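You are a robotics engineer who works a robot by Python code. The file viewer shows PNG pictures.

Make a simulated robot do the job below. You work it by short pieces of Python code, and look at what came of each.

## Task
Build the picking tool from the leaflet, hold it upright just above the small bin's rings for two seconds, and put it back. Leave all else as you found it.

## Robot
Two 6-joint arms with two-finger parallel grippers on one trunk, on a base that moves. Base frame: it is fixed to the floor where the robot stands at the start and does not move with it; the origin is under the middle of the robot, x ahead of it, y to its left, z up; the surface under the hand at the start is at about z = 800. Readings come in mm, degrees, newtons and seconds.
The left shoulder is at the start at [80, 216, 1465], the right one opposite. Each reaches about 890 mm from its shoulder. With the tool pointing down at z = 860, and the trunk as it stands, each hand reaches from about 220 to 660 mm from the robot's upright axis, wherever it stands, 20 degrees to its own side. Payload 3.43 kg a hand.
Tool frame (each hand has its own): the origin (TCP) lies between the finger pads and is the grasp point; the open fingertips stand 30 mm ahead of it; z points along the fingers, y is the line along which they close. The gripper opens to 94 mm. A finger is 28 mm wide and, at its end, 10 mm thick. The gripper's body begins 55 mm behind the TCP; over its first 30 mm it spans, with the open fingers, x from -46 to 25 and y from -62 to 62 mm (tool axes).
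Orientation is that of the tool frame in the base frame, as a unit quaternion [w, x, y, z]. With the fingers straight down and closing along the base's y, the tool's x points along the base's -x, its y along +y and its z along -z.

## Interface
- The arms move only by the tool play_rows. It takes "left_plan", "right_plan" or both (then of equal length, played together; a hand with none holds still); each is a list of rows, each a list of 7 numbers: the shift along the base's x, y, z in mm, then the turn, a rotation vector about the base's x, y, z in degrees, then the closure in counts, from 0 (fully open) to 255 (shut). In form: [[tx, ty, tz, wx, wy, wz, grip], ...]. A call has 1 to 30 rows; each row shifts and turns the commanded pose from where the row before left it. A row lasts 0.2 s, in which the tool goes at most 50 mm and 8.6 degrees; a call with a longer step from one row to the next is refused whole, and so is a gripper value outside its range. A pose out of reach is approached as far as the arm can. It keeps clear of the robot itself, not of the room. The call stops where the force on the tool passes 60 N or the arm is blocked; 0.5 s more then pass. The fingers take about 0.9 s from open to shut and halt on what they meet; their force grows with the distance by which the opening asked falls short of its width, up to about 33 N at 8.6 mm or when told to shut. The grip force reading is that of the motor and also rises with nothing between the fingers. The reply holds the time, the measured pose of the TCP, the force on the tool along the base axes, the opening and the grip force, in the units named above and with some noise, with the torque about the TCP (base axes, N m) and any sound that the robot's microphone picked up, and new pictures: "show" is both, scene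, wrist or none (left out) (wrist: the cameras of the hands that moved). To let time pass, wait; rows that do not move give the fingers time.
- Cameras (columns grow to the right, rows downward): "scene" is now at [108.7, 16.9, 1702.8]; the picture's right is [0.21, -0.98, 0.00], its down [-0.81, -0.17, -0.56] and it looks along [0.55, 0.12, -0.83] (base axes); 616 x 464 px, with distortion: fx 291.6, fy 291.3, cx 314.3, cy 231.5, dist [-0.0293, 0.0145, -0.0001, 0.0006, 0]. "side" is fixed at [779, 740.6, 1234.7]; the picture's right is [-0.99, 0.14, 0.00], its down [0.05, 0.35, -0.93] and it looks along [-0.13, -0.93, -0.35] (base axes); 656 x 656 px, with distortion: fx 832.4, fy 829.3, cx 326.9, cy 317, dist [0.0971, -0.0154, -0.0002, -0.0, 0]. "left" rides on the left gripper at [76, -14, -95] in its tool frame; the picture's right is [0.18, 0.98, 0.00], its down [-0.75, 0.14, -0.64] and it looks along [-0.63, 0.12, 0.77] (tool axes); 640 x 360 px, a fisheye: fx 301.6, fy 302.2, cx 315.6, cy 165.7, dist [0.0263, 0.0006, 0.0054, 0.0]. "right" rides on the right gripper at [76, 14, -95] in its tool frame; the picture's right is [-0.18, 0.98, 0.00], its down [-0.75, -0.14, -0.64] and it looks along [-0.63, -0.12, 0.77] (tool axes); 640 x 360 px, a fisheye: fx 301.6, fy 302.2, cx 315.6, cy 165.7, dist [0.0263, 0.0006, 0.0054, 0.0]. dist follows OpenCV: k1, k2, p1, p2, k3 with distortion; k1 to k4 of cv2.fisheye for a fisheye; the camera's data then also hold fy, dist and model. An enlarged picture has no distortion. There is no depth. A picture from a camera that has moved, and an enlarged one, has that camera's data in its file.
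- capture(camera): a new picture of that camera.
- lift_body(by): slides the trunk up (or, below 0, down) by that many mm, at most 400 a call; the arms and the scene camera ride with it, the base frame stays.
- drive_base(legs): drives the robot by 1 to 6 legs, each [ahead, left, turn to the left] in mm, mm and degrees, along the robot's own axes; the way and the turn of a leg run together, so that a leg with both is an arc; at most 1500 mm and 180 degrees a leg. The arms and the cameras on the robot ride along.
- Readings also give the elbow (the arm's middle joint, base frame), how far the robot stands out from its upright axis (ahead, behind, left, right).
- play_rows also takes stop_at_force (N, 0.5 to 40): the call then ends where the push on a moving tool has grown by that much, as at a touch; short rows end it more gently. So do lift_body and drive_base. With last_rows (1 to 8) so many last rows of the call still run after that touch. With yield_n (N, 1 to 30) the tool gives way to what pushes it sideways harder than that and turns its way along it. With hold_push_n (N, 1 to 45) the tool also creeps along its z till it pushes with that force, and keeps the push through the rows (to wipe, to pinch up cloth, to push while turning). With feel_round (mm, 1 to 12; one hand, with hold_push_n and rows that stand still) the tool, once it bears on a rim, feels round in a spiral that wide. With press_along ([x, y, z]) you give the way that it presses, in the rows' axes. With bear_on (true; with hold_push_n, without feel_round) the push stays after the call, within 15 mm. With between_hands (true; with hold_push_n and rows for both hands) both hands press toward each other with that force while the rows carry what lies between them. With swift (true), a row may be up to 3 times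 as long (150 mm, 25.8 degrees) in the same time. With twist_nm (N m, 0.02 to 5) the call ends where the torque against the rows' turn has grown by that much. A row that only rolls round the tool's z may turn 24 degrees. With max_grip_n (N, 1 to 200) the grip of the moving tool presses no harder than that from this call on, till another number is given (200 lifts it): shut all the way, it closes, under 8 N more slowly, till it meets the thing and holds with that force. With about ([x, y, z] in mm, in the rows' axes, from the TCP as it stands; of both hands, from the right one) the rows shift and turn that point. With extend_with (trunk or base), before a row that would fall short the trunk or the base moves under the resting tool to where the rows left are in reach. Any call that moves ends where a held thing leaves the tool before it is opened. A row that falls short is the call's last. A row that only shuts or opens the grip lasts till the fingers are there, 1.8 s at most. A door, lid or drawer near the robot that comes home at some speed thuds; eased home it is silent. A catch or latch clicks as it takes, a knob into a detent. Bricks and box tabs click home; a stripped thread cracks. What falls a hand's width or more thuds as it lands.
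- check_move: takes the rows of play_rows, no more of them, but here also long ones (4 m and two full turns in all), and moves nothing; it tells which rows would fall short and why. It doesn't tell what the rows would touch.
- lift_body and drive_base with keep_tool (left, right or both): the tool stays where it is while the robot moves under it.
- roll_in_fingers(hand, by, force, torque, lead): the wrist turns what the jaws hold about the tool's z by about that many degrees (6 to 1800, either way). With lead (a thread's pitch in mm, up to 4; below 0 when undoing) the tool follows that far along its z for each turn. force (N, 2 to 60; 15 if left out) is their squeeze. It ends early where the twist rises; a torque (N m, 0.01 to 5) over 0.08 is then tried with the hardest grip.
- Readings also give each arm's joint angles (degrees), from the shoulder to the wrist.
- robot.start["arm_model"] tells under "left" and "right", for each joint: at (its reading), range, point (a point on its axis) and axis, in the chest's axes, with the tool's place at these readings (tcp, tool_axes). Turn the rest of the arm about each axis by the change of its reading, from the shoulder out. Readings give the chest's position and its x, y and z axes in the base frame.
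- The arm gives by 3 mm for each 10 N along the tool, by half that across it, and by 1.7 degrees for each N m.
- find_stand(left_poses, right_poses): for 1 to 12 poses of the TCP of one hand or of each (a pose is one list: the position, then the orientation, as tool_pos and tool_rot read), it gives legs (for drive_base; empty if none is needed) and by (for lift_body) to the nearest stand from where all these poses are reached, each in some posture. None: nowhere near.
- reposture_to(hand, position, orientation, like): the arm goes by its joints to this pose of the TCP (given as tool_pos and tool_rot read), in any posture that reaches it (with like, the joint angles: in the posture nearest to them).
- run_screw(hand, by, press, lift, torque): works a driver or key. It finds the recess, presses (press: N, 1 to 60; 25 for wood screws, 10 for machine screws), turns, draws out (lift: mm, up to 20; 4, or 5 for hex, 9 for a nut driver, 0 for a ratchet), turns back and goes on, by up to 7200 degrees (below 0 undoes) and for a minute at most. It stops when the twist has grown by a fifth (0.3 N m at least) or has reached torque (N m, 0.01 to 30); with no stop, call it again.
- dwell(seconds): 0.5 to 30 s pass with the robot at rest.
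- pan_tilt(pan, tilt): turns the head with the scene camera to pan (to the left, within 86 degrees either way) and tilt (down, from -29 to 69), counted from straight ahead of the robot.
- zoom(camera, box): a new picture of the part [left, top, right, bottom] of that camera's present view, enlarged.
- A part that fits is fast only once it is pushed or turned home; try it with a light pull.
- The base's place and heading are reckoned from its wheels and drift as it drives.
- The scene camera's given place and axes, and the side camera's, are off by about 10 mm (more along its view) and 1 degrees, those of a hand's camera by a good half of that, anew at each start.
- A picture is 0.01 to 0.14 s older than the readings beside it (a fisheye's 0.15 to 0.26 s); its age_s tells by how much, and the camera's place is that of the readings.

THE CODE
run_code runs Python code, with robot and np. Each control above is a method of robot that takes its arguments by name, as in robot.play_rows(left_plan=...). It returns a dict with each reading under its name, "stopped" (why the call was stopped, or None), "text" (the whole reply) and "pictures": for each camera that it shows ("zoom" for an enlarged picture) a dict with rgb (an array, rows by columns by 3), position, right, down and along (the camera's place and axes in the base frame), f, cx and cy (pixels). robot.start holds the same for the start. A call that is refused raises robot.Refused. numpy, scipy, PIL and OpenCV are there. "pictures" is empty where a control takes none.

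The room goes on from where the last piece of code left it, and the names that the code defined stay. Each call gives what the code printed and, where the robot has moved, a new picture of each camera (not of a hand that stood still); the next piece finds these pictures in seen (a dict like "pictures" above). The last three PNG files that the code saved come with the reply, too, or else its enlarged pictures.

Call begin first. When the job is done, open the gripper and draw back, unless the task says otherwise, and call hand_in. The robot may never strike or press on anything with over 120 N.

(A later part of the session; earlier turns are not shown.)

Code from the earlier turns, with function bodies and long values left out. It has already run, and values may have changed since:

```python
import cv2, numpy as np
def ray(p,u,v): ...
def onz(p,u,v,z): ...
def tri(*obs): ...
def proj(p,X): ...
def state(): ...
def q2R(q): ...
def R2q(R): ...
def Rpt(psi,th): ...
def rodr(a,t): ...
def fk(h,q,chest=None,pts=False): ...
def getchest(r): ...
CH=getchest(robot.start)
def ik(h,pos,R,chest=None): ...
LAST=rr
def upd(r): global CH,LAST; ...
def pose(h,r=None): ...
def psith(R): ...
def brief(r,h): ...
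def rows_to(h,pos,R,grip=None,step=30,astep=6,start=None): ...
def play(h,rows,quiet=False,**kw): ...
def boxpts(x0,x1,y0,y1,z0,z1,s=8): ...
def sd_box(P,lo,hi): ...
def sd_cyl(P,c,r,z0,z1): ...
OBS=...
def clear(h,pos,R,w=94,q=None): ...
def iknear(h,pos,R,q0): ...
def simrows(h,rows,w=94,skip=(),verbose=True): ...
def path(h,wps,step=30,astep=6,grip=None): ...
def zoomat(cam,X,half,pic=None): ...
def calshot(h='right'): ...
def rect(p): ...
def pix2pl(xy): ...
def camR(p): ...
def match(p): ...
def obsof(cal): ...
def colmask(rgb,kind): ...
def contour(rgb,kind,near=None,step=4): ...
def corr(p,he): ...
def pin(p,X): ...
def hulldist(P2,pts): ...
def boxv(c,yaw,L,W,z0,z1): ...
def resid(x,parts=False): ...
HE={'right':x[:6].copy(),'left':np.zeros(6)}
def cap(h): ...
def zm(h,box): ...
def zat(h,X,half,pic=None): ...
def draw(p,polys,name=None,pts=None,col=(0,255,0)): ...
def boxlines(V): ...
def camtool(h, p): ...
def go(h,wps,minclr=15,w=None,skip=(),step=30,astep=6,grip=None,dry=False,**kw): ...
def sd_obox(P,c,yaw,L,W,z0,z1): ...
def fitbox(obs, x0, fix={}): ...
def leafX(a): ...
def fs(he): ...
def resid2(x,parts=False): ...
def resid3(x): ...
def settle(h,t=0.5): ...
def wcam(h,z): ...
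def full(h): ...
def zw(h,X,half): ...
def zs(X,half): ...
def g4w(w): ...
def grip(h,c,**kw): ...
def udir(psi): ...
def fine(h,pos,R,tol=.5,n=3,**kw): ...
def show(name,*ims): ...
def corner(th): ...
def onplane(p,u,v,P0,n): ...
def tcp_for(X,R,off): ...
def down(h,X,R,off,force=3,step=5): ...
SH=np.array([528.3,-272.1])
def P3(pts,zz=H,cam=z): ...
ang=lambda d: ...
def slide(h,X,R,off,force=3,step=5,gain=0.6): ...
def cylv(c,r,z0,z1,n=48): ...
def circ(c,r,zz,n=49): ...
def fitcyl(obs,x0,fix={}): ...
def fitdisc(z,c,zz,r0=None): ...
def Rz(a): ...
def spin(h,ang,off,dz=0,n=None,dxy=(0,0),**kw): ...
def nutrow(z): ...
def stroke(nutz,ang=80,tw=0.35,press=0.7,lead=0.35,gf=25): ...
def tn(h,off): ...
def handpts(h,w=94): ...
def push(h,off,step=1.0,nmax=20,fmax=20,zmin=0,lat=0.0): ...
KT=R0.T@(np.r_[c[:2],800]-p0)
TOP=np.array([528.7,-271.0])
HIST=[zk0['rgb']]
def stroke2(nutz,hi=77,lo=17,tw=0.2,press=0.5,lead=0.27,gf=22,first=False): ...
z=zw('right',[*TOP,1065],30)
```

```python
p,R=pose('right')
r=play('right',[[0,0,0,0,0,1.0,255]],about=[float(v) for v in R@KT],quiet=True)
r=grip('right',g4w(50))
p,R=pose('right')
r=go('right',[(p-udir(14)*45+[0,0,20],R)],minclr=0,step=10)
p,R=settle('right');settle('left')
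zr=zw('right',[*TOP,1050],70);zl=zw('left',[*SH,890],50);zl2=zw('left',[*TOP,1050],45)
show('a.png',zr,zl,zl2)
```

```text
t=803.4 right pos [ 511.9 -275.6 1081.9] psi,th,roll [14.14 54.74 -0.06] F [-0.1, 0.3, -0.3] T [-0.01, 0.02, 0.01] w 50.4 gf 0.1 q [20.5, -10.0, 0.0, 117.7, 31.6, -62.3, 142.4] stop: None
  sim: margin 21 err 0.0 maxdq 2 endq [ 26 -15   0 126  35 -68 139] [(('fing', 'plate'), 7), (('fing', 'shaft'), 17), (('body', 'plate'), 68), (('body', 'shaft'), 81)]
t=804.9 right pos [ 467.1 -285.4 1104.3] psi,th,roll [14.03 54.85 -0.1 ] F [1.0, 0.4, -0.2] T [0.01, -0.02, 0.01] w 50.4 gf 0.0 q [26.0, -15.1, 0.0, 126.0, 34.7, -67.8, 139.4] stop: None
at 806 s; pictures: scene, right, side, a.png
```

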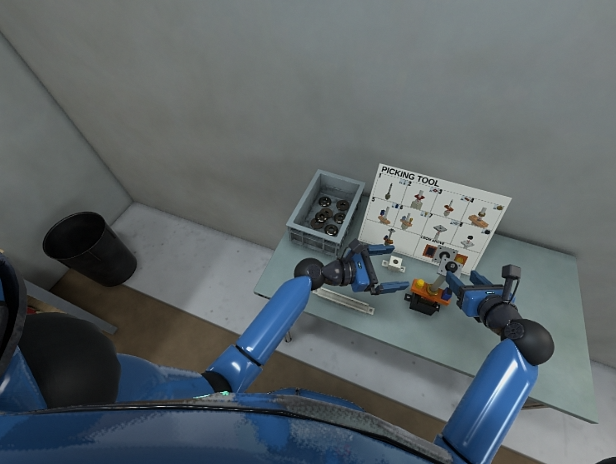

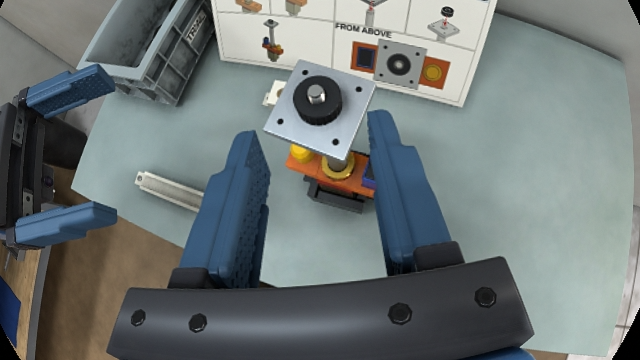

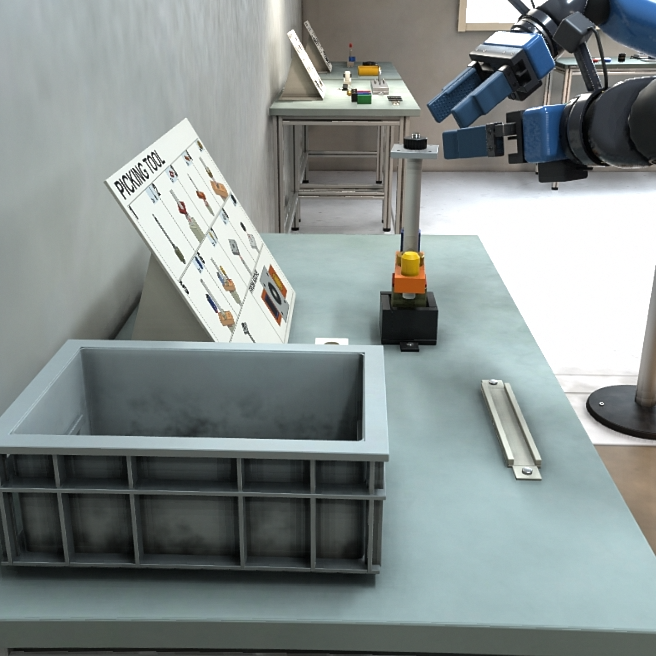

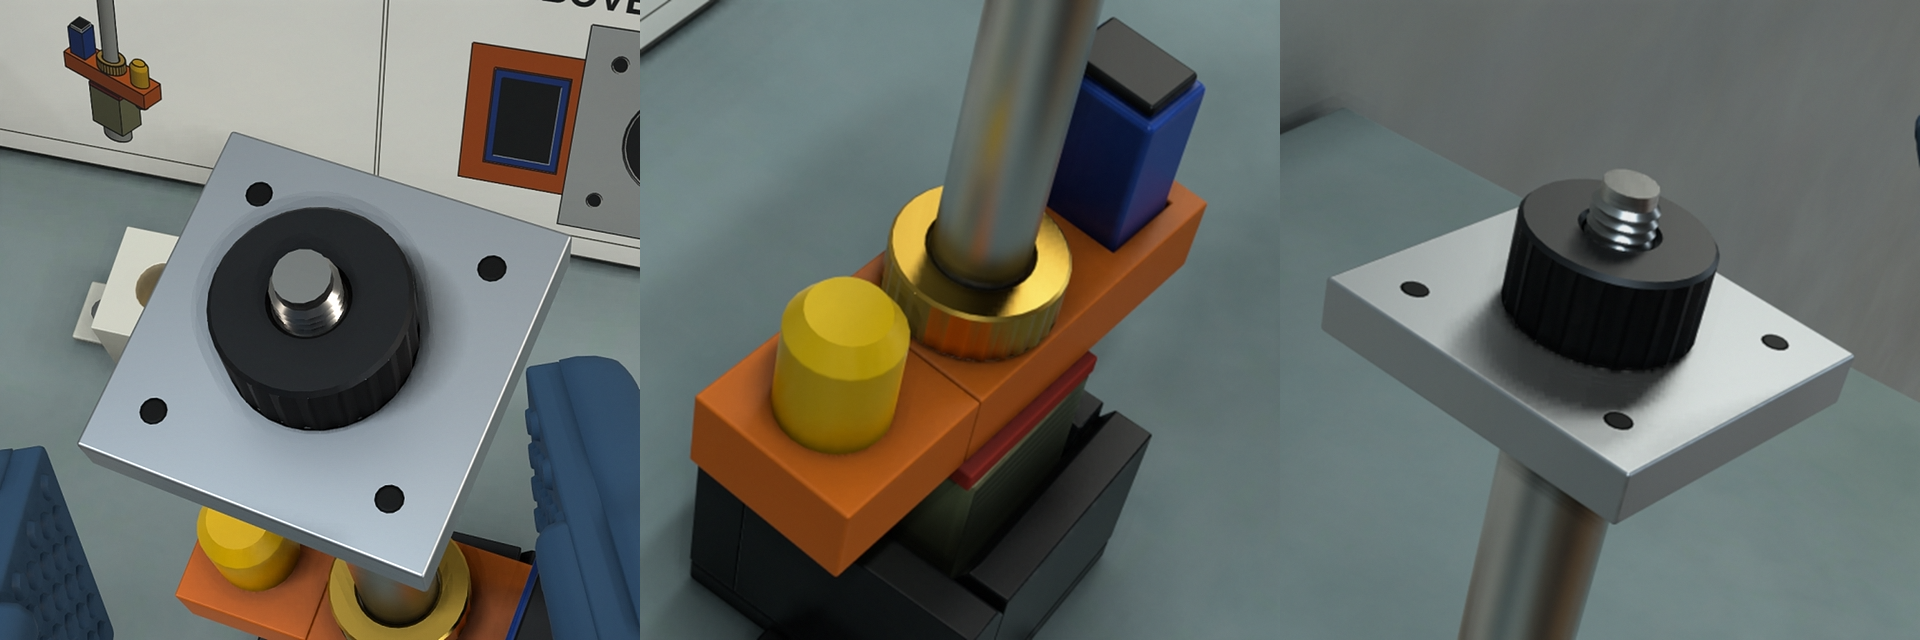

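```python
O=np.array([onz(zr,u,v,1050) for u,v in[(232,132),(572,238),(425,576),(79,443)]]);print(np.linalg.norm(O-np.roll(O,1,0),axis=1),O.mean(0))
print('plate',ang(O[0]-O[3]),ang(O[1]-O[2]),ang(O[1]-O[0])+90,ang(O[2]-O[3])+90)
e=np.array([onz(zl,u-640,v,900.3) for u,v in[(696,398),(840,516),(1206,204)]]);print('bar',ang(e[0]-e[1]),ang(e[1]-e[2])-90,e)
e=np.array([onz(zl,u-640,v,880) for u,v in[(967,474),(1096,357)]]);print('washer',ang(e[0]-e[1])-90)
zo=zw('right',[*SH,865],35);zo2=zw('left',[*SH,865],30)
show('a.png',zo,zo2,zs([*SH,870],35))
```

```text
[55.31 55.87 55.02 55.61] [ 528.44 -271.47 1050.  ]
plate -16.09196598399558 -16.360501837554093 -16.579681619015133 -16.281993677774977
bar -13.90411073232602 -13.787031555866548 [[ 560.19 -219.27  900.3 ]
 [ 525.33 -210.64  900.3 ]
 [ 497.8  -322.81  900.3 ]]
washer -13.123003729589229
at 806 s; pictures: a.png
```

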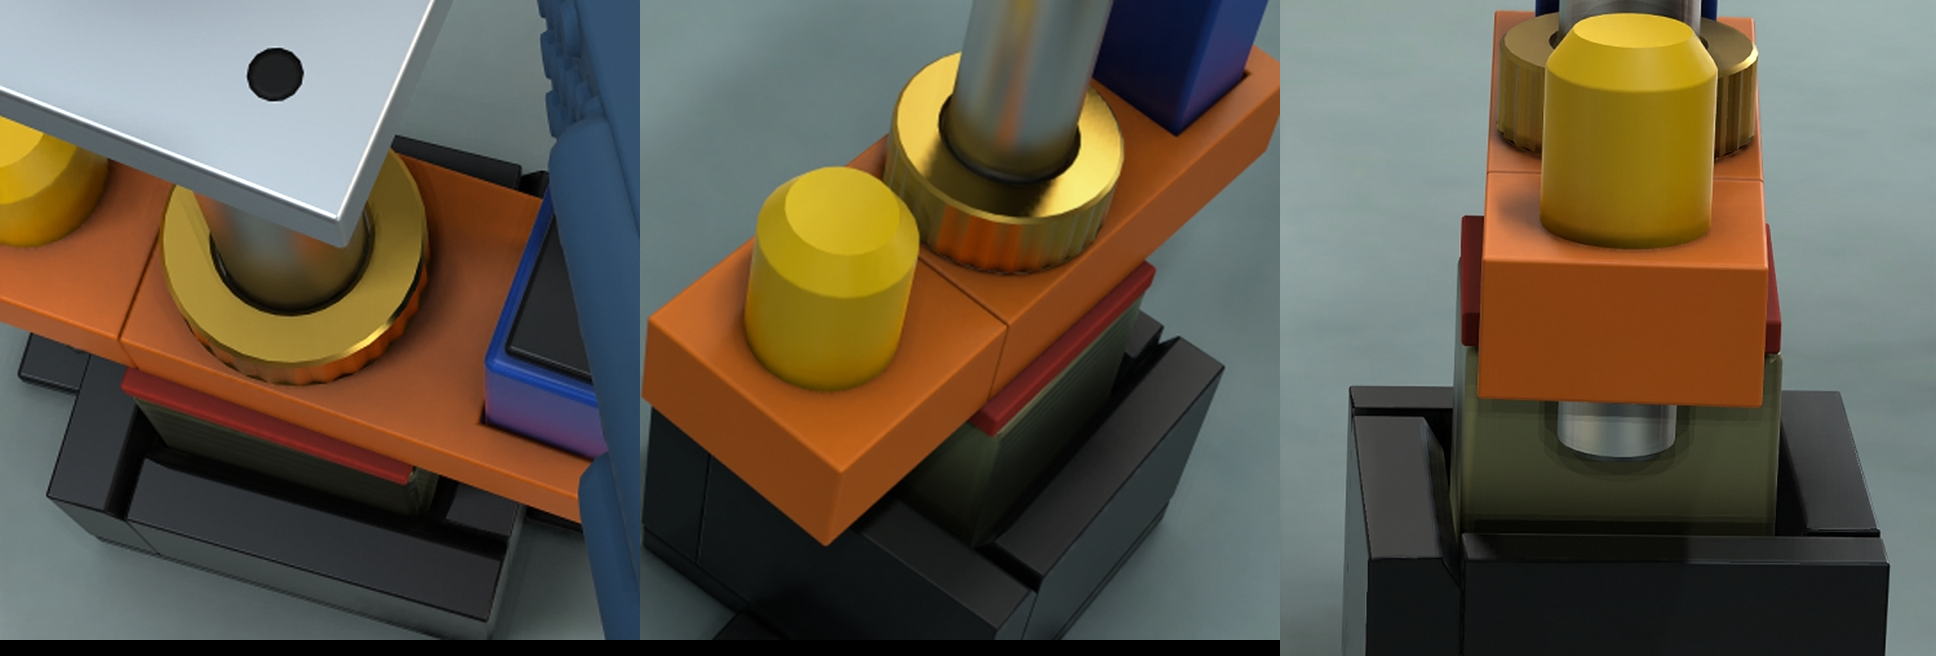

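```python
OBS['plate']=lambda P:sd_obox(P,TOP,-16,55,55,1041,1050)
Rk=Rpt(50,54.8);TOP=np.array([528.6,-271.2]);Pk=tcp_for([*TOP,1050.5],Rk,KT)
r=go('right',[(Pk-udir(50)*35+[0,0,20],Rk),(Pk+[0,0,4],Rk)],minclr=3,step=8,astep=4)
if r:
    p,R=settle('right');z=zw('right',[*TOP,1065],30)
    r=play('right',rows_to('right',Pk,Rk,start=(p,R),step=1),stop_at_force=3)
    r=grip('right',255,max_grip_n=200)
    for i in range(10):
        p,R=pose('right')
        r=play('right',[[0,0,0,0,0,-1.5,255]]*2+[[0,0,0,0,0,0,255]]*2,about=[float(v) for v in R@KT],quiet=True)
        T=tn('right',KT);print(psith(pose('right')[1]),T,r['right_wrist_force'],r['right_grip_width'],[l for l in r['text'].split('\n') if 'heard' in l])
        if T[2]>0.5 or r['stopped']: break
    show('a.png',zs([*TOP,1060],25))
```

```text
sim: margin 17 err 0.0 maxdq 5 endq [ 31   5   0 102  54 -93 109] [(('fing', 'plate'), 7), (('fing', 'shaft'), 17), (('body', 'plate'), 61), (('body', 'shaft'), 73)]
t=809.0 right pos [ 518.4 -284.9 1085.4] psi,th,roll [49.92 55.08  0.17] F [0.4, 0.3, 0.7] T [-0.01, 0.05, 0.0] w 50.4 gf 0.1 q [31.0, 5.2, 0.0, 101.6, 54.1, -92.4, 108.7] stop: None
t=810.4 right pos [ 518.2 -284.2 1081.6] psi,th,roll [49.92 54.73 -0.16] F [-0.5, -0.1, 0.5] T [0.04, 0.01, 0.0] w 50.4 gf 0.0 q [30.8, 5.1, 0.0, 101.3, 53.8, -92.3, 108.8] stop: None
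t=811.5 right pos [ 518.7 -284.3 1081.2] psi,th,roll [49.92 54.62 -0.04] F [0.1, -0.5, 0.1] T [-0.08, -0.02, 0.03] w 27.3 gf 33.3 q [30.7, 5.2, 0.0, 101.2, 53.7, -92.3, 108.7] stop: None
[47.6  54.83 -0.04] [-0.01  0.04  0.26] [-0.9, -0.3, 0.8] 27.2 []
[44.43 54.89  0.17] [0.04 0.03 0.28] [1.7, 0.9, -3.4] 27.2 []
[41.67 54.65  0.03] [-0.07  0.06  0.34] [-0.7, 0.2, 0.3] 27.2 []
[38.72 54.28  0.29] [-0.13  0.04  0.35] [0.4, -0.4, -3.7] 27.2 []
[36.01 54.31  0.01] [0.   0.07 0.46] [-0.6, -0.2, -4.4] 27.1 []
[33.03 54.14  0.19] [0.02 0.05 0.44] [-0.7, -1.6, -3.9] 27.1 []
[29.79 54.72  0.42] [-0.    0.15  0.49] [1.1, -2.0, -0.4] 27.1 []
[26.63 54.78  0.13] [-0.05  0.09  0.3 ] [-0.5, 0.0, -2.2] 27.6 []
[23.75 54.49  0.02] [-0.03  0.03  0.29] [-0.9, 0.1, 0.3] 27.7 []
[20.45 54.53  0.04] [-0.    0.03  0.31] [0.0, -0.5, -0.4] 27.7 []
at 821 s; pictures: scene, right, side, a.png
```

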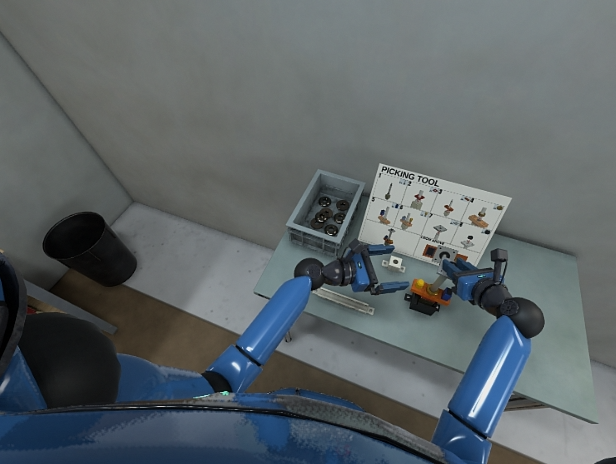

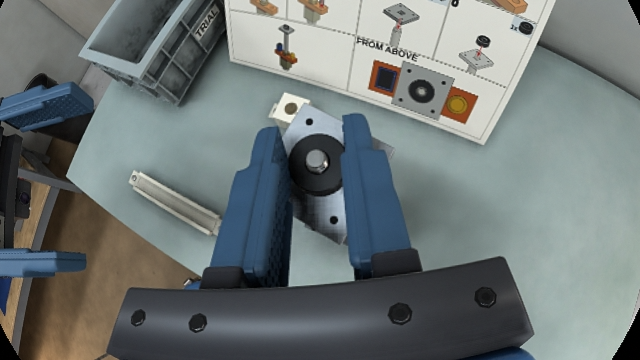

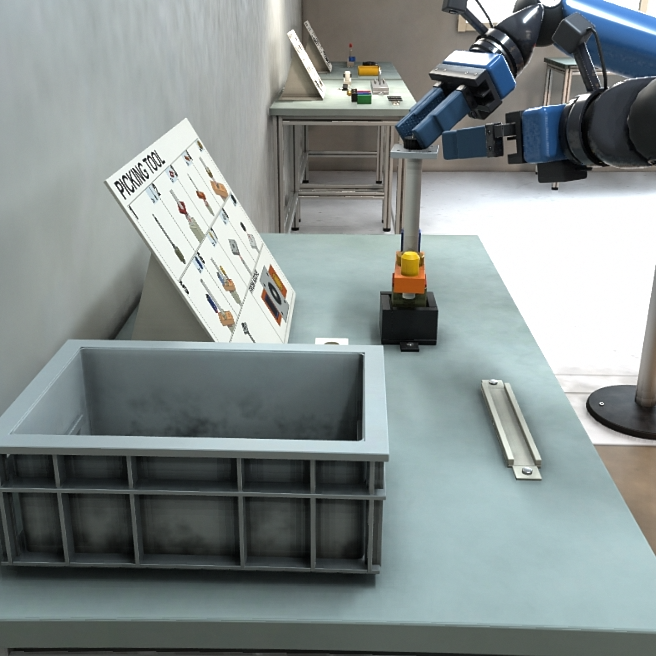

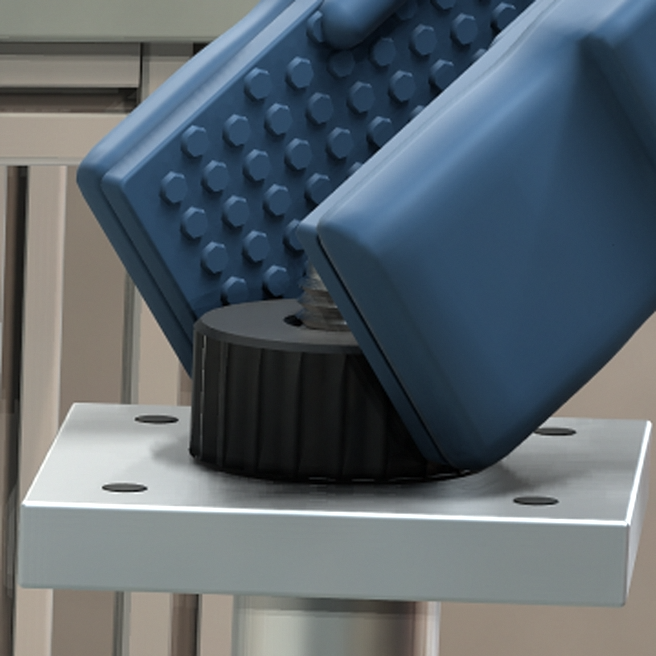

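```python
import inspect
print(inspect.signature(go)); print(LAST['right_wrist_force'],LAST['right_ft_torque'])
r=spin('right',1.0,KT,n=1)
r=grip('right',g4w(50))
p,R=pose('right');psi=psith(R)[0];print(p,psith(R))
r=play('right',rows_to('right',p-udir(psi)*45+[0,0,20],R,step=10),stop_at_force=6)
```

```text
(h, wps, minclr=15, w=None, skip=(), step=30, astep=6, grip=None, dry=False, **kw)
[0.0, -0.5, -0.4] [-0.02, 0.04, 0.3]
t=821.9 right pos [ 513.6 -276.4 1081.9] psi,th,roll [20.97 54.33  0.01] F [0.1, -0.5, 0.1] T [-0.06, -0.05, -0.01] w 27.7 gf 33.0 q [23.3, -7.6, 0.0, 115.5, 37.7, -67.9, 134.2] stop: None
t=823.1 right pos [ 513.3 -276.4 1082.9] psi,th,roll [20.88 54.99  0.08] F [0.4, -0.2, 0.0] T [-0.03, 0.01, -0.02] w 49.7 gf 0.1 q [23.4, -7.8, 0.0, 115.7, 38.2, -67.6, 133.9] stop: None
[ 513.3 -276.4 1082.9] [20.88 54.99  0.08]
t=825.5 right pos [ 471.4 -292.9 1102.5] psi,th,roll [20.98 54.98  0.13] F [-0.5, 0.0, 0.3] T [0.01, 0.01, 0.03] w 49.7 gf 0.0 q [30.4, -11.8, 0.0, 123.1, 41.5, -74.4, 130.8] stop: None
at 826 s; pictures: scene, right, side
```

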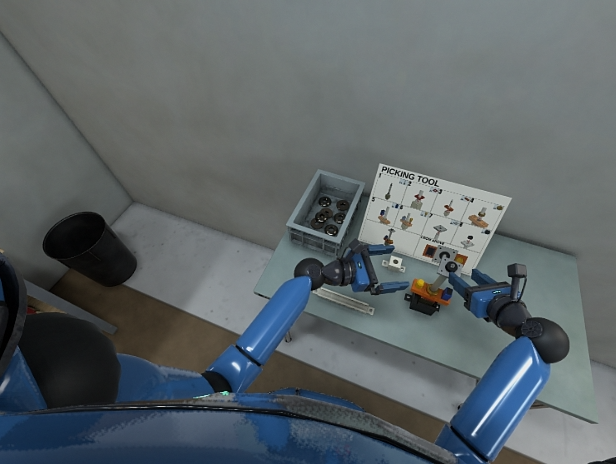

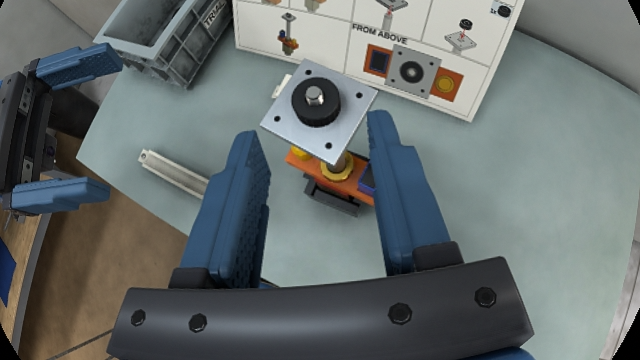

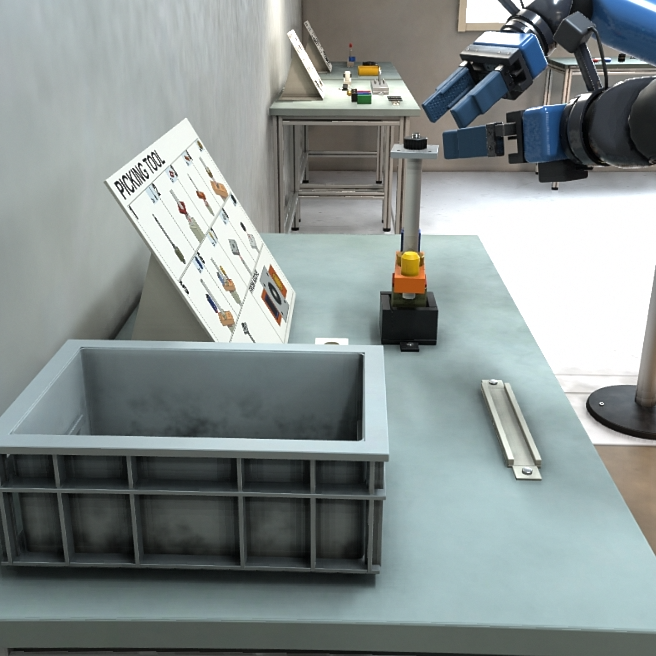

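```python
a=robot.zoom(camera='scene',box=[355,155,515,285])['pictures']['zoom']
b=robot.zoom(camera='scene',box=[280,160,375,255])['pictures']['zoom']
c=zs([528,-272,935],125)
show('a.png',a);show('b.png',b);show('c.png',c)
print(HE.keys()); print(OBS)
```

```text
dict_keys(['right', 'left', 'side'])
{'table': <function <lambda> at 0x7f5463996f20>, 'shaft': <function <lambda> at 0x7f54636ad580>, 'stand': <function <lambda> at 0x7f5463996fc0>, 'bin': <function <lambda> at 0x7f54639f9e40>, 'leaflet': <function <lambda> at 0x7f54639f8f40>, 'pinholder': <function <lambda> at 0x7f54639f93a0>, 'bar': <function <lambda> at 0x7f54635fd4e0>, 'blue': <function <lambda> at 0x7f54636d6c00>, 'pin': <function <lambda> at 0x7f54635fd760>, 'plate': <function <lambda> at 0x7f54635fc680>}
at 826 s; pictures: a.png, b.png, c.png
```

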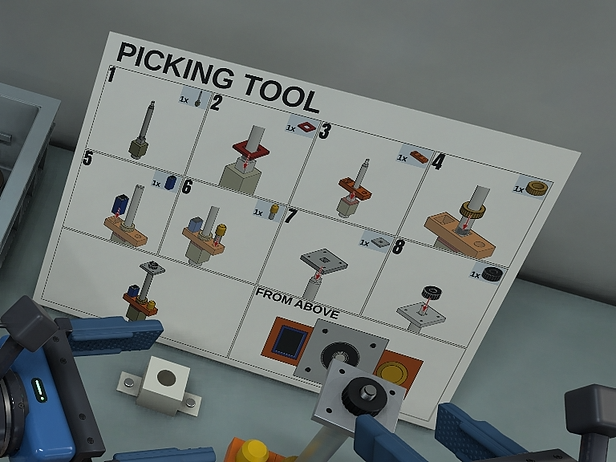

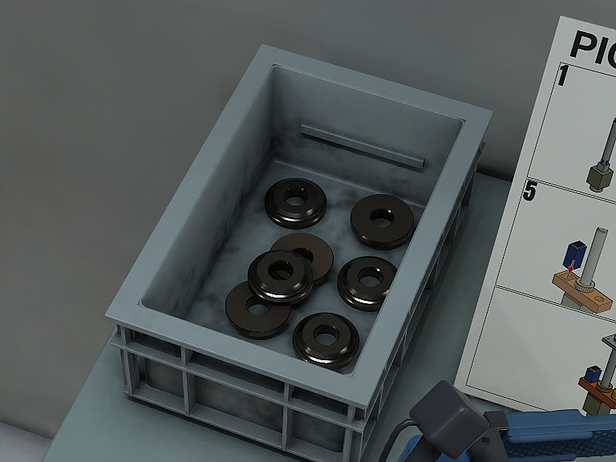

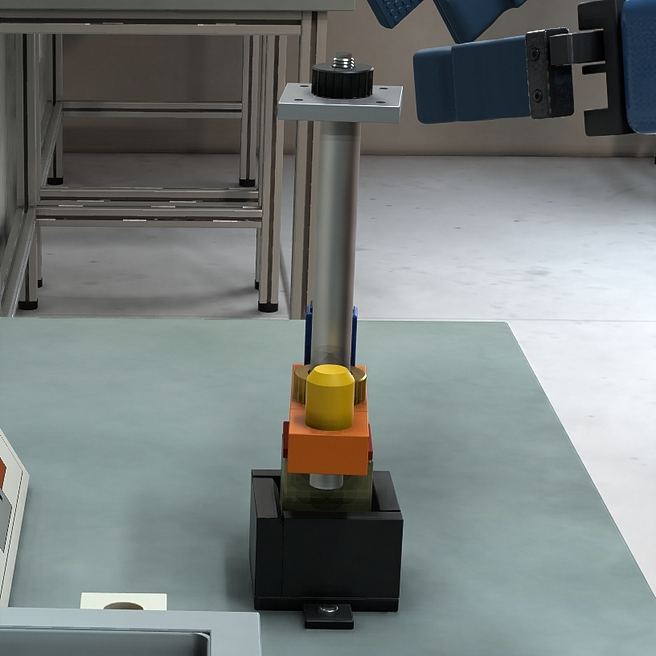

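```python
print(CH)
import copy
def chz(dz):
    c=copy.deepcopy(CH); 
    return (c[0]+np.array([0,0,dz]),c[1]) if isinstance(c,tuple) else c+np.array([0,0,dz])
for dz in [0,-60,-120]:
  for h,psis in [('right',[20,35,50]),('left',[-45,-60])]:
    for psi in psis:
      for th in [75,88]:
        out=[]
        for X in [(528,-272,1018),(528,-272,1170),(640,-80,1170),(745,100,1170),(745,100,1055)]:
            s=ik(h,np.array(X,float),Rpt(psi,th),chz(dz))
            out.append(' | '.join('%s m%d'%(np.round(q[[1,3,4,5]]).astype(int).tolist(),m) for q,m in s if (q[4]>0)) if s else 'none')
        print(dz,h,psi,th,out)
```

```text
(array([  -0.1,    0.2, 1503.1]), array([[ 1.,  0.,  0.],
       [ 0.,  1.,  0.],
       [-0.,  0.,  1.]]))
0 right 20 75 ['[-9, 94, 75, -45] m53', '[-9, 121, 54, -58] m26', '[5, 105, 16, -37] m7', '[31, 67, 163, 25] m1', '[37, 37, 78, 7] m34']
0 right 20 88 ['[-8, 84, 101, -47] m58', '[-11, 114, 75, -48] m32', '[3, 100, 34, -18] m25', '[30, 61, 112, 8] m52', 'none']
0 right 35 75 ['[-3, 87, 76, -65] m49', '[-2, 114, 66, -74] m33', '[8, 102, 44, -47] m34', '[32, 66, 29, -27] m22', '[38, 35, 99, -13] m32']
0 right 35 88 ['[-1, 76, 94, -67] m47', '[-4, 107, 82, -68] m39', '[6, 96, 68, -35] m50', '[31, 60, 79, -14] m57', 'none']
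0 right 50 75 ['[6, 77, 76, -81] m33', '[6, 105, 73, -89] m26', '[13, 95, 61, -61] m50', '[36, 59, 58, -38] m53', 'none']
0 right 50 88 ['[8, 66, 90, -84] m31', '[4, 98, 87, -85] m30', '[12, 89, 80, -54] m58', '[36, 51, 91, -33] m49', 'none']
0 left -45 75 ['[21, 56, 123, 4] m40', '[18, 88, 174, 31] m-9', '[16, 91, 39, -40] m30', '[29, 71, 63, -53] m56', '[32, 44, 82, -46] m42']
0 left -45 88 ['[24, 42, 9, 22] m0', '[17, 82, 162, 11] m2', '[14, 86, 66, -28] m56', '[28, 64, 85, -48] m62', '[41, 19, 112, -54] m16']
0 left -60 75 ['[22, 54, 83, -17] m52', '[19, 86, 31, -35] m22', '[20, 84, 58, -54] m49', '[37, 56, 72, -68] m47', 'none']
0 left -60 88 ['[26, 38, 141, -29] m23', '[18, 80, 62, -21] m52', '[19, 78, 80, -46] m68', '[38, 47, 90, -66] m44', 'none']
-60 right 20 75 ['[-10, 105, 65, -49] m41', '[-5, 128, 49, -65] m18', '[8, 113, 13, -47] m3', '[33, 76, 167, 34] m-3', '[32, 56, 151, 15] m12']
-60 right 20 88 ['[-10, 97, 90, -46] m49', '[-9, 123, 66, -52] m23', '[5, 108, 22, -27] m12', '[30, 72, 151, 16] m12', '[33, 46, 40, 12] m30']
-60 right 35 75 ['[-4, 99, 72, -68] m46', '[1, 121, 64, -79] m25', '[11, 109, 39, -55] m25', '[33, 75, 22, -35] m13', '[33, 55, 45, -18] m38']
-60 right 35 88 ['[-3, 90, 89, -67] m48', '[-2, 116, 78, -70] m30', '[8, 105, 56, -40] m42', '[31, 71, 45, -19] m36', '[34, 45, 125, -16] m38']
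-60 right 50 75 ['[4, 90, 74, -84] m30', '[9, 112, 74, -92] m23', '[16, 102, 56, -66] m41', '[37, 69, 49, -45] m40', '[38, 46, 72, -34] m44']
-60 right 50 88 ['[5, 81, 88, -84] m31', '[6, 107, 86, -85] m29', '[13, 97, 73, -57] m49', '[35, 64, 74, -35] m61', '[41, 31, 112, -36] m29']
-60 left -45 75 ['[18, 72, 167, 15] m-3', '[21, 95, 175, 41] m-10', '[18, 99, 33, -49] m21', '[30, 80, 57, -58] m46', '[29, 61, 70, -49] m59']
-60 left -45 88 ['[19, 62, 27, 8] m18', '[18, 91, 170, 21] m-6', '[15, 95, 51, -33] m38', '[28, 75, 76, -50] m63', '[30, 51, 95, -48] m48']
-60 left -60 75 ['[19, 70, 51, -23] m45', '[22, 94, 25, -44] m15', '[23, 92, 53, -59] m40', '[38, 66, 68, -71] m43', '[40, 43, 77, -65] m40']
-60 left -60 88 ['[20, 60, 112, -20] m51', '[19, 90, 43, -27] m32', '[20, 88, 71, -49] m56', '[37, 60, 85, -67] m48', '[47, 19, 98, -67] m17']
-120 right 20 75 ['[-10, 116, 58, -54] m31', '[1, 135, 46, -73] m12', '[13, 119, 11, -58] m0', '[36, 82, 170, 43] m-5', '[31, 68, 163, 25] m0']
-120 right 20 88 ['[-11, 109, 80, -47] m38', '[-5, 131, 59, -58] m16', '[8, 116, 17, -37] m5', '[32, 79, 162, 25] m2', '[30, 62, 118, 8] m46']
-120 right 35 75 ['[-3, 109, 68, -72] m37', '[7, 127, 62, -84] m19', '[16, 115, 35, -63] m18', '[36, 81, 18, -44] m8', '[32, 67, 29, -27] m21']
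-120 right 35 88 ['[-4, 102, 85, -67] m45', '[2, 123, 74, -73] m23', '[11, 112, 48, -47] m30', '[32, 79, 31, -26] m20', '[31, 61, 75, -14] m58']
-120 right 50 75 ['[5, 100, 74, -87] m27', '[14, 118, 74, -95] m20', '[20, 108, 53, -72] m32', '[39, 75, 43, -51] m31', '[36, 60, 57, -39] m51']
-120 right 50 88 ['[4, 93, 87, -84] m30', '[10, 114, 85, -86] m28', '[16, 104, 67, -60] m42', '[36, 72, 62, -39] m48', '[36, 53, 89, -33] m50']
-120 left -45 75 ['[18, 83, 172, 26] m-8', '[25, 101, 176, 51] m-11', '[22, 104, 29, -57] m15', '[33, 86, 53, -64] m38', '[29, 72, 62, -54] m55']
-120 left -45 88 ['[17, 76, 144, 6] m20', '[21, 98, 173, 31] m-9', '[18, 102, 41, -40] m26', '[30, 83, 69, -53] m51', '[28, 65, 84, -48] m63']
-120 left -60 75 ['[19, 81, 36, -31] m28', '[26, 99, 22, -53] m10', '[26, 98, 49, -65] m32', '[40, 73, 66, -75] m40', '[37, 57, 72, -68] m47']
-120 left -60 88 ['[18, 74, 77, -19] m65', '[22, 97, 33, -35] m20', '[23, 95, 64, -53] m44', '[38, 69, 81, -68] m47', '[38, 48, 90, -66] m46']
at 826 s; pictures: none, as the robot has not moved
```

```python
p,R=pose('right')
r=go('right',[(p+[-20,-35,-25],Rpt(35,68))],minclr=15,w=50)
r=go('left',[(np.array([500,20,1110.]),Rpt(-62,72))],minclr=15)
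r=upd(robot.lift_body(by=-90,keep_tool='both'));brief(r,'left');brief(r,'right');print(CH)
```

```text
sim: margin 28 err 0.0 maxdq 8 endq [ 46  -7   0 107  67 -85 102] [(('fing', 'plate'), 32), (('fing', 'shaft'), 43), (('body', 'plate'), 105), (('fing', 'blue'), 119)]
t=827.5 right pos [ 451.1 -329.7 1075. ] psi,th,roll [35.09 67.77 -0.28] F [0.5, -0.3, 0.1] T [-0.02, 0.01, -0.01] w 49.7 gf 0.0 q [45.9, -7.2, 0.0, 106.5, 66.5, -85.3, 102.3] stop: None
  sim: margin 40 err 0.0 maxdq 4 endq [ -4  -4   0 107  63 -65 114] [(('fing', 'plate'), 133), (('fing', 'shaft'), 160), (('fing', 'bin'), 179), (('fing', 'pin'), 194)]
t=829.1 left pos [ 502.1   19.2 1107. ] psi,th,roll [-62.15  72.01   0.11] F [0.3, -0.4, 0.4] T [0.02, -0.03, -0.01] w 93.8 gf 0.0 q [-4.2, -3.9, 0.0, 106.5, 63.1, -64.8, 114.0] stop: None
t=831.0 left pos [ 501.4   18.3 1109.7] psi,th,roll [-62.12  72.09   0.06] F [0.1, -0.1, -1.0] T [-0.02, 0.03, -0.02] w 93.8 gf 0.0 q [-4.2, -0.4, 0.0, 119.2, 57.6, -72.8, 129.0] stop: None
t=831.0 right pos [ 451.  -327.9 1075.3] psi,th,roll [35.11 67.68 -0.31] F [0.7, -0.7, -0.4] T [-0.01, 0.0, -0.01] w 49.7 gf 0.1 q [45.8, -4.5, 0.0, 120.1, 66.0, -91.9, 117.2] stop: None
(array([   0.7,   -0.1, 1414.8]), array([[ 1.,  0.,  0.],
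       [ 0.,  1.,  0.],
       [-0.,  0.,  1.]]))
at 831 s; pictures: scene, right, left, side
```

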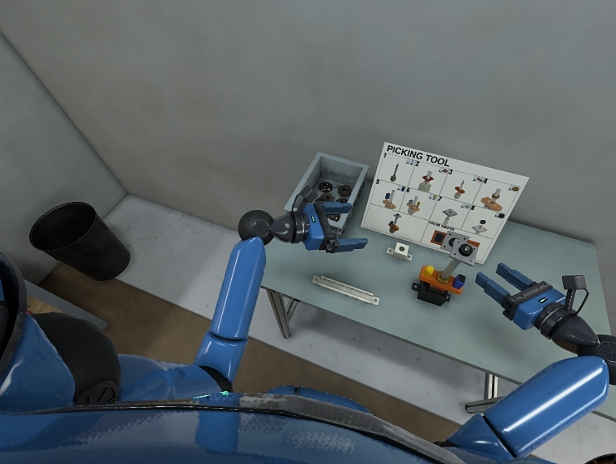

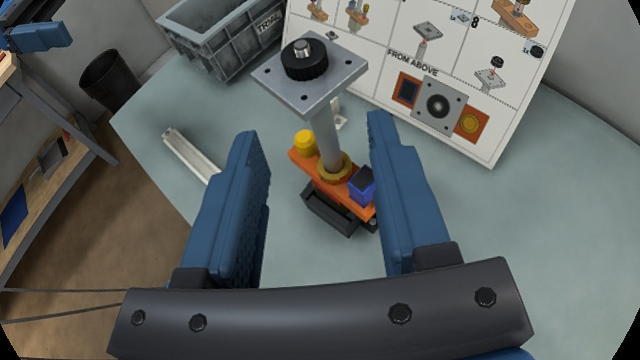

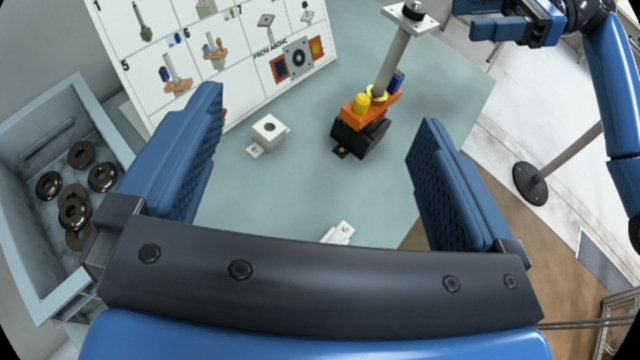

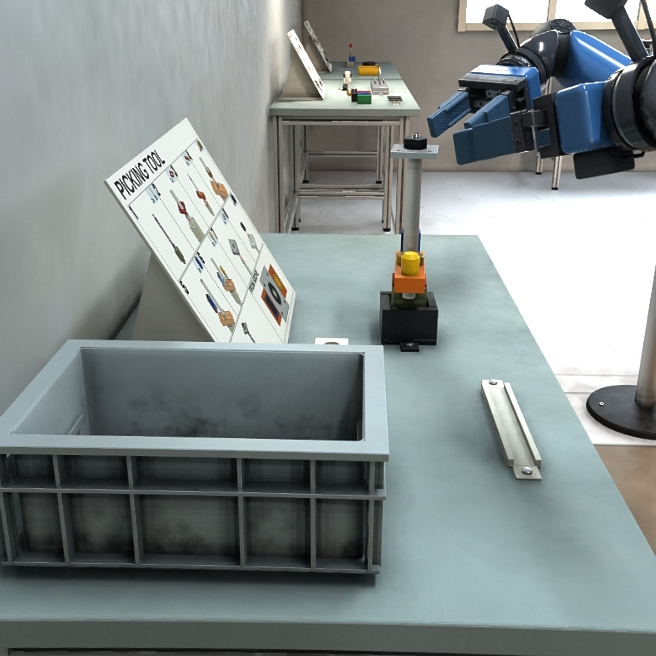

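```python
RV=[]
for X,psi,th in [((600,70,1060),-35,70),((680,170,1050),-50,68),((760,130,1060),-45,62)]:
    r=go('left',[(np.array(X,float),Rpt(psi,th))],minclr=40)
    if r is None: continue
    settle('left')
    RV.append((full('left'),zw('left',[765,100,820],85)))
show('a.png',*[v[1] for v in RV]);show('b.png',*[v[0] for v in RV])
```

```text
sim: margin 29 err 0.0 maxdq 5 endq [ -6   3   0 108  37 -50 143] [(('fing', 'bin'), 119), (('body', 'bin'), 144), (('back', 'bin'), 178), (('fing', 'leaflet'), 191)]
t=832.5 left pos [ 598.3   72.3 1057.3] psi,th,roll [-34.91  70.18  -0.08] F [-0.8, -0.4, -0.9] T [0.03, 0.05, 0.04] w 93.8 gf 0.0 q [-5.4, 2.2, 0.0, 107.7, 37.7, -49.1, 142.2] stop: None
  sim: margin 37 err 0.0 maxdq 7 endq [ 12  22   0  81  61 -70 114] [(('fing', 'bin'), 108), (('body', 'bin'), 110), (('back', 'bin'), 142), (('fing', 'leaflet'), 167)]
t=834.4 left pos [ 683.2  168.2 1052.2] psi,th,roll [-50.03  67.86  -0.02] F [0.7, 0.6, -0.4] T [0.0, -0.02, 0.0] w 93.8 gf 0.1 q [11.5, 22.2, 0.0, 80.8, 60.3, -69.6, 114.1] stop: None
  sim: margin 48 err 0.0 maxdq 6 endq [  4  34   0  66  50 -61 122] [(('fing', 'leaflet'), 110), (('fing', 'bin'), 112), (('body', 'bin'), 117), (('back', 'bin'), 142)]
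t=835.8 left pos [ 758.5  129.2 1057.7] psi,th,roll [-45.18  61.61   0.2 ] F [0.3, -0.5, 1.1] T [0.02, 0.02, 0.01] w 93.8 gf 0.0 q [4.4, 34.0, 0.0, 66.3, 49.9, -61.6, 121.6] stop: None
at 836 s; pictures: scene, left, side, a.png, b.png
```

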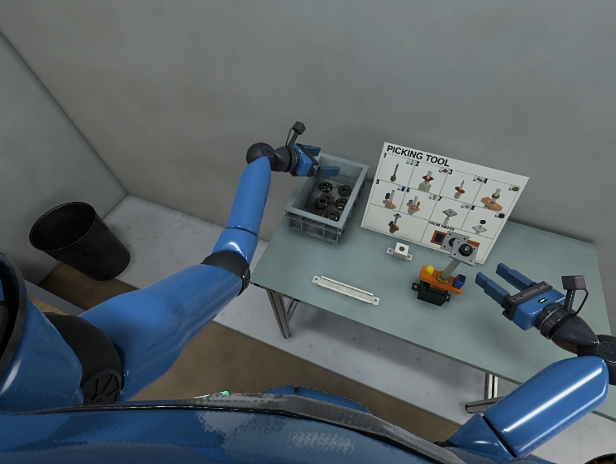

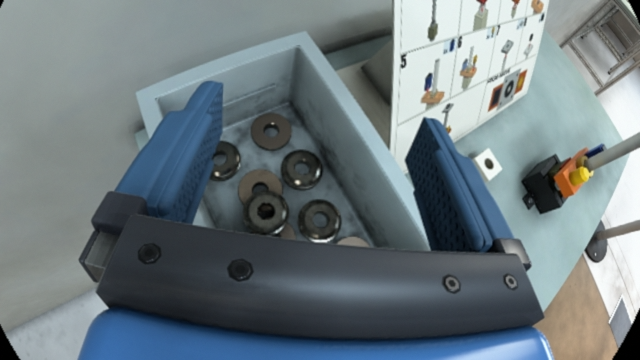

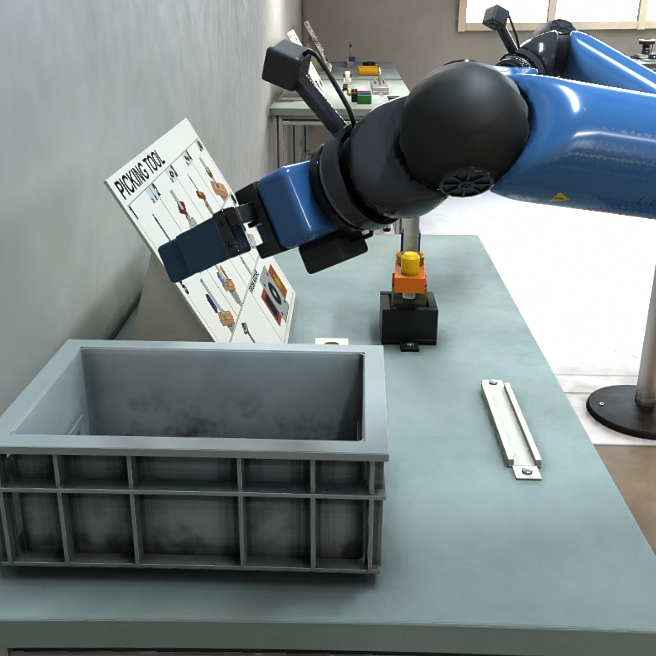

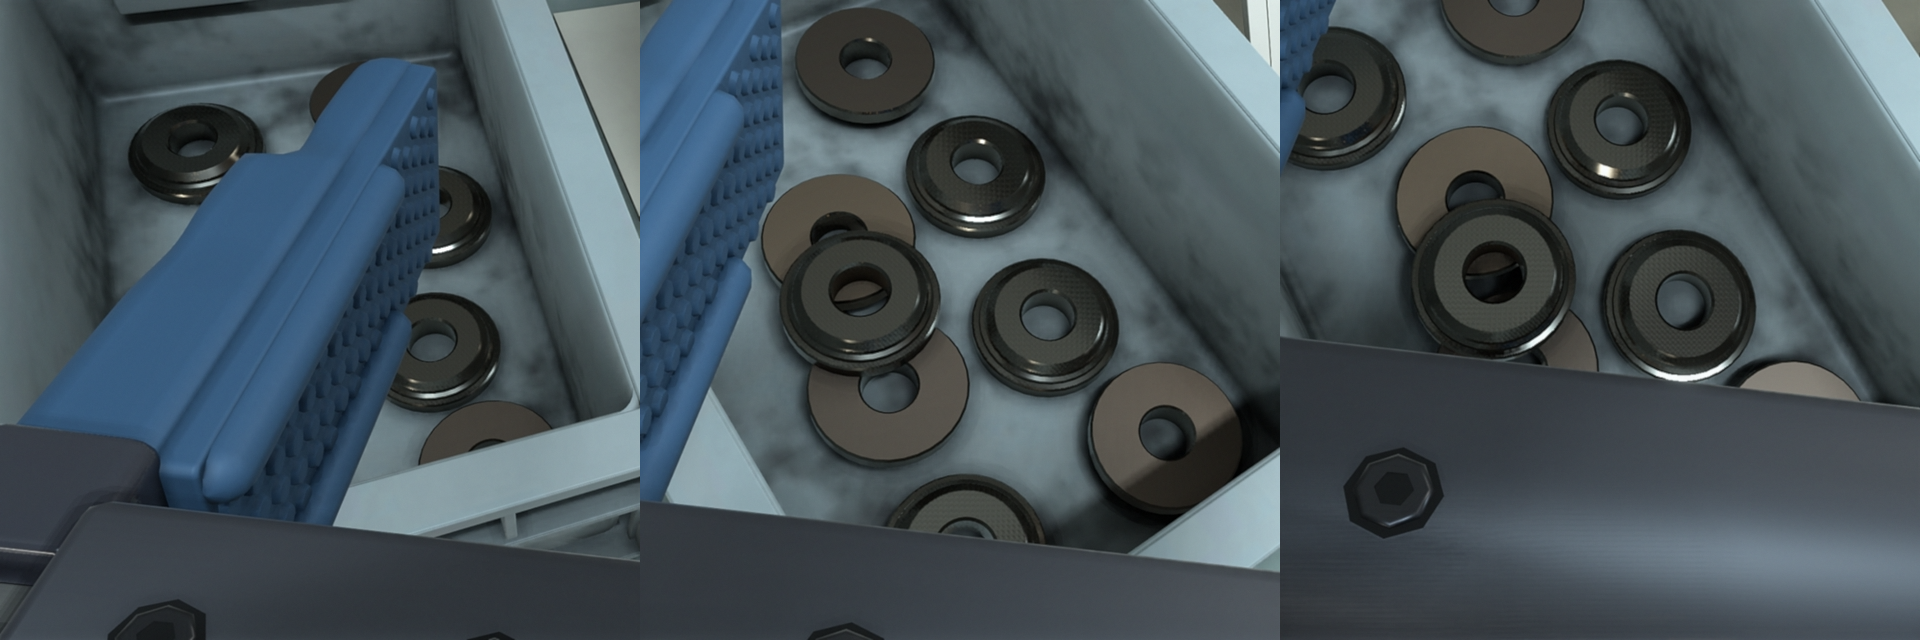

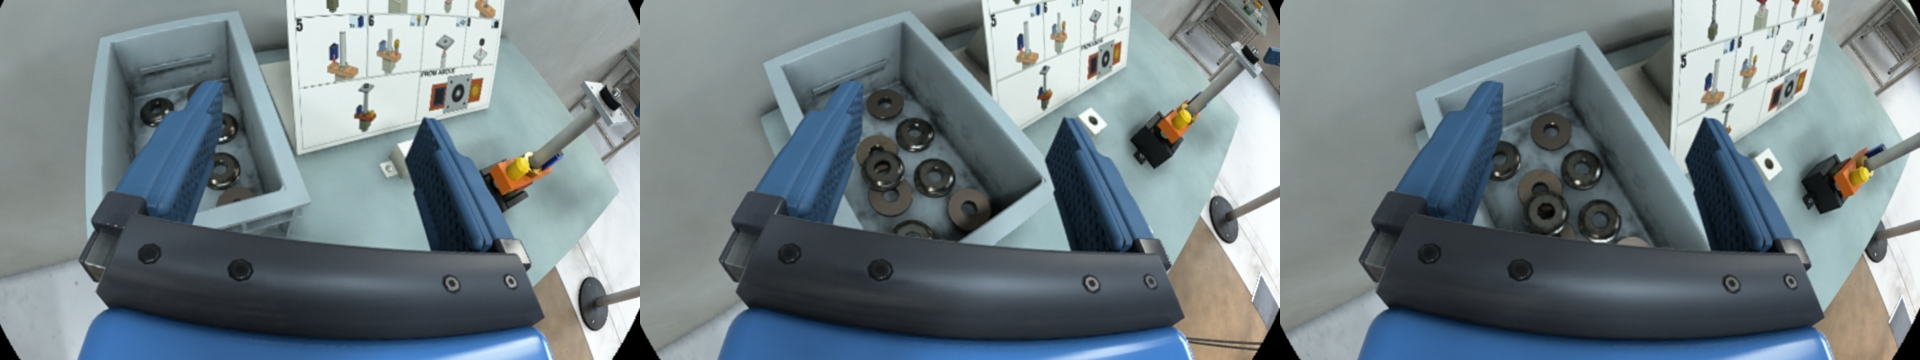

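```python
Z=[v[1] for v in RV]
print('top',tri((Z[1],220,291),(Z[2],214,273)))
print('A',tri((Z[0],432,342),(Z[1],408,315),(Z[2],404,300)))
print('B',tri((Z[1],336,161),(Z[2],341,120)))
print('C',tri((Z[0],192,134),(Z[2],46,86)))
print('under',tri((Z[1],198,235),(Z[2],195,194)))
r=go('left',[(np.array((665,140,1050),float),Rpt(-22,66))],minclr=40)
settle('left');RV.append((full('left'),zw('left',[780,100,820],95)))
show('a.png',RV[-1][1])
```

```text
top (array([794.32, 127.13, 831.66]), array([0.58, 0.58]))
A (array([749.61,  79.27, 815.04]), array([0.82, 1.03, 0.53]))
B (array([812.35,  57.58, 823.46]), array([0.49, 0.49]))
C (array([884.16, 130.71, 820.48]), array([0.27, 0.27]))
under (array([823.23, 113.72, 816.39]), array([0.84, 0.84]))
  sim: margin 20 err 0.0 maxdq 10 endq [ -1  10   0  99  27 -48 152] [(('fing', 'bin'), 107), (('body', 'bin'), 116), (('fing', 'leaflet'), 125), (('back', 'bin'), 143)]
t=837.7 left pos [ 666.8  140.8 1050.1] psi,th,roll [-22.    66.3   -0.05] F [1.1, -0.4, 0.6] T [-0.01, 0.01, 0.03] w 93.8 gf 0.1 q [-0.6, 10.2, 0.0, 99.1, 26.7, -47.8, 152.3] stop: None
at 838 s; pictures: scene, left, side, a.png
```

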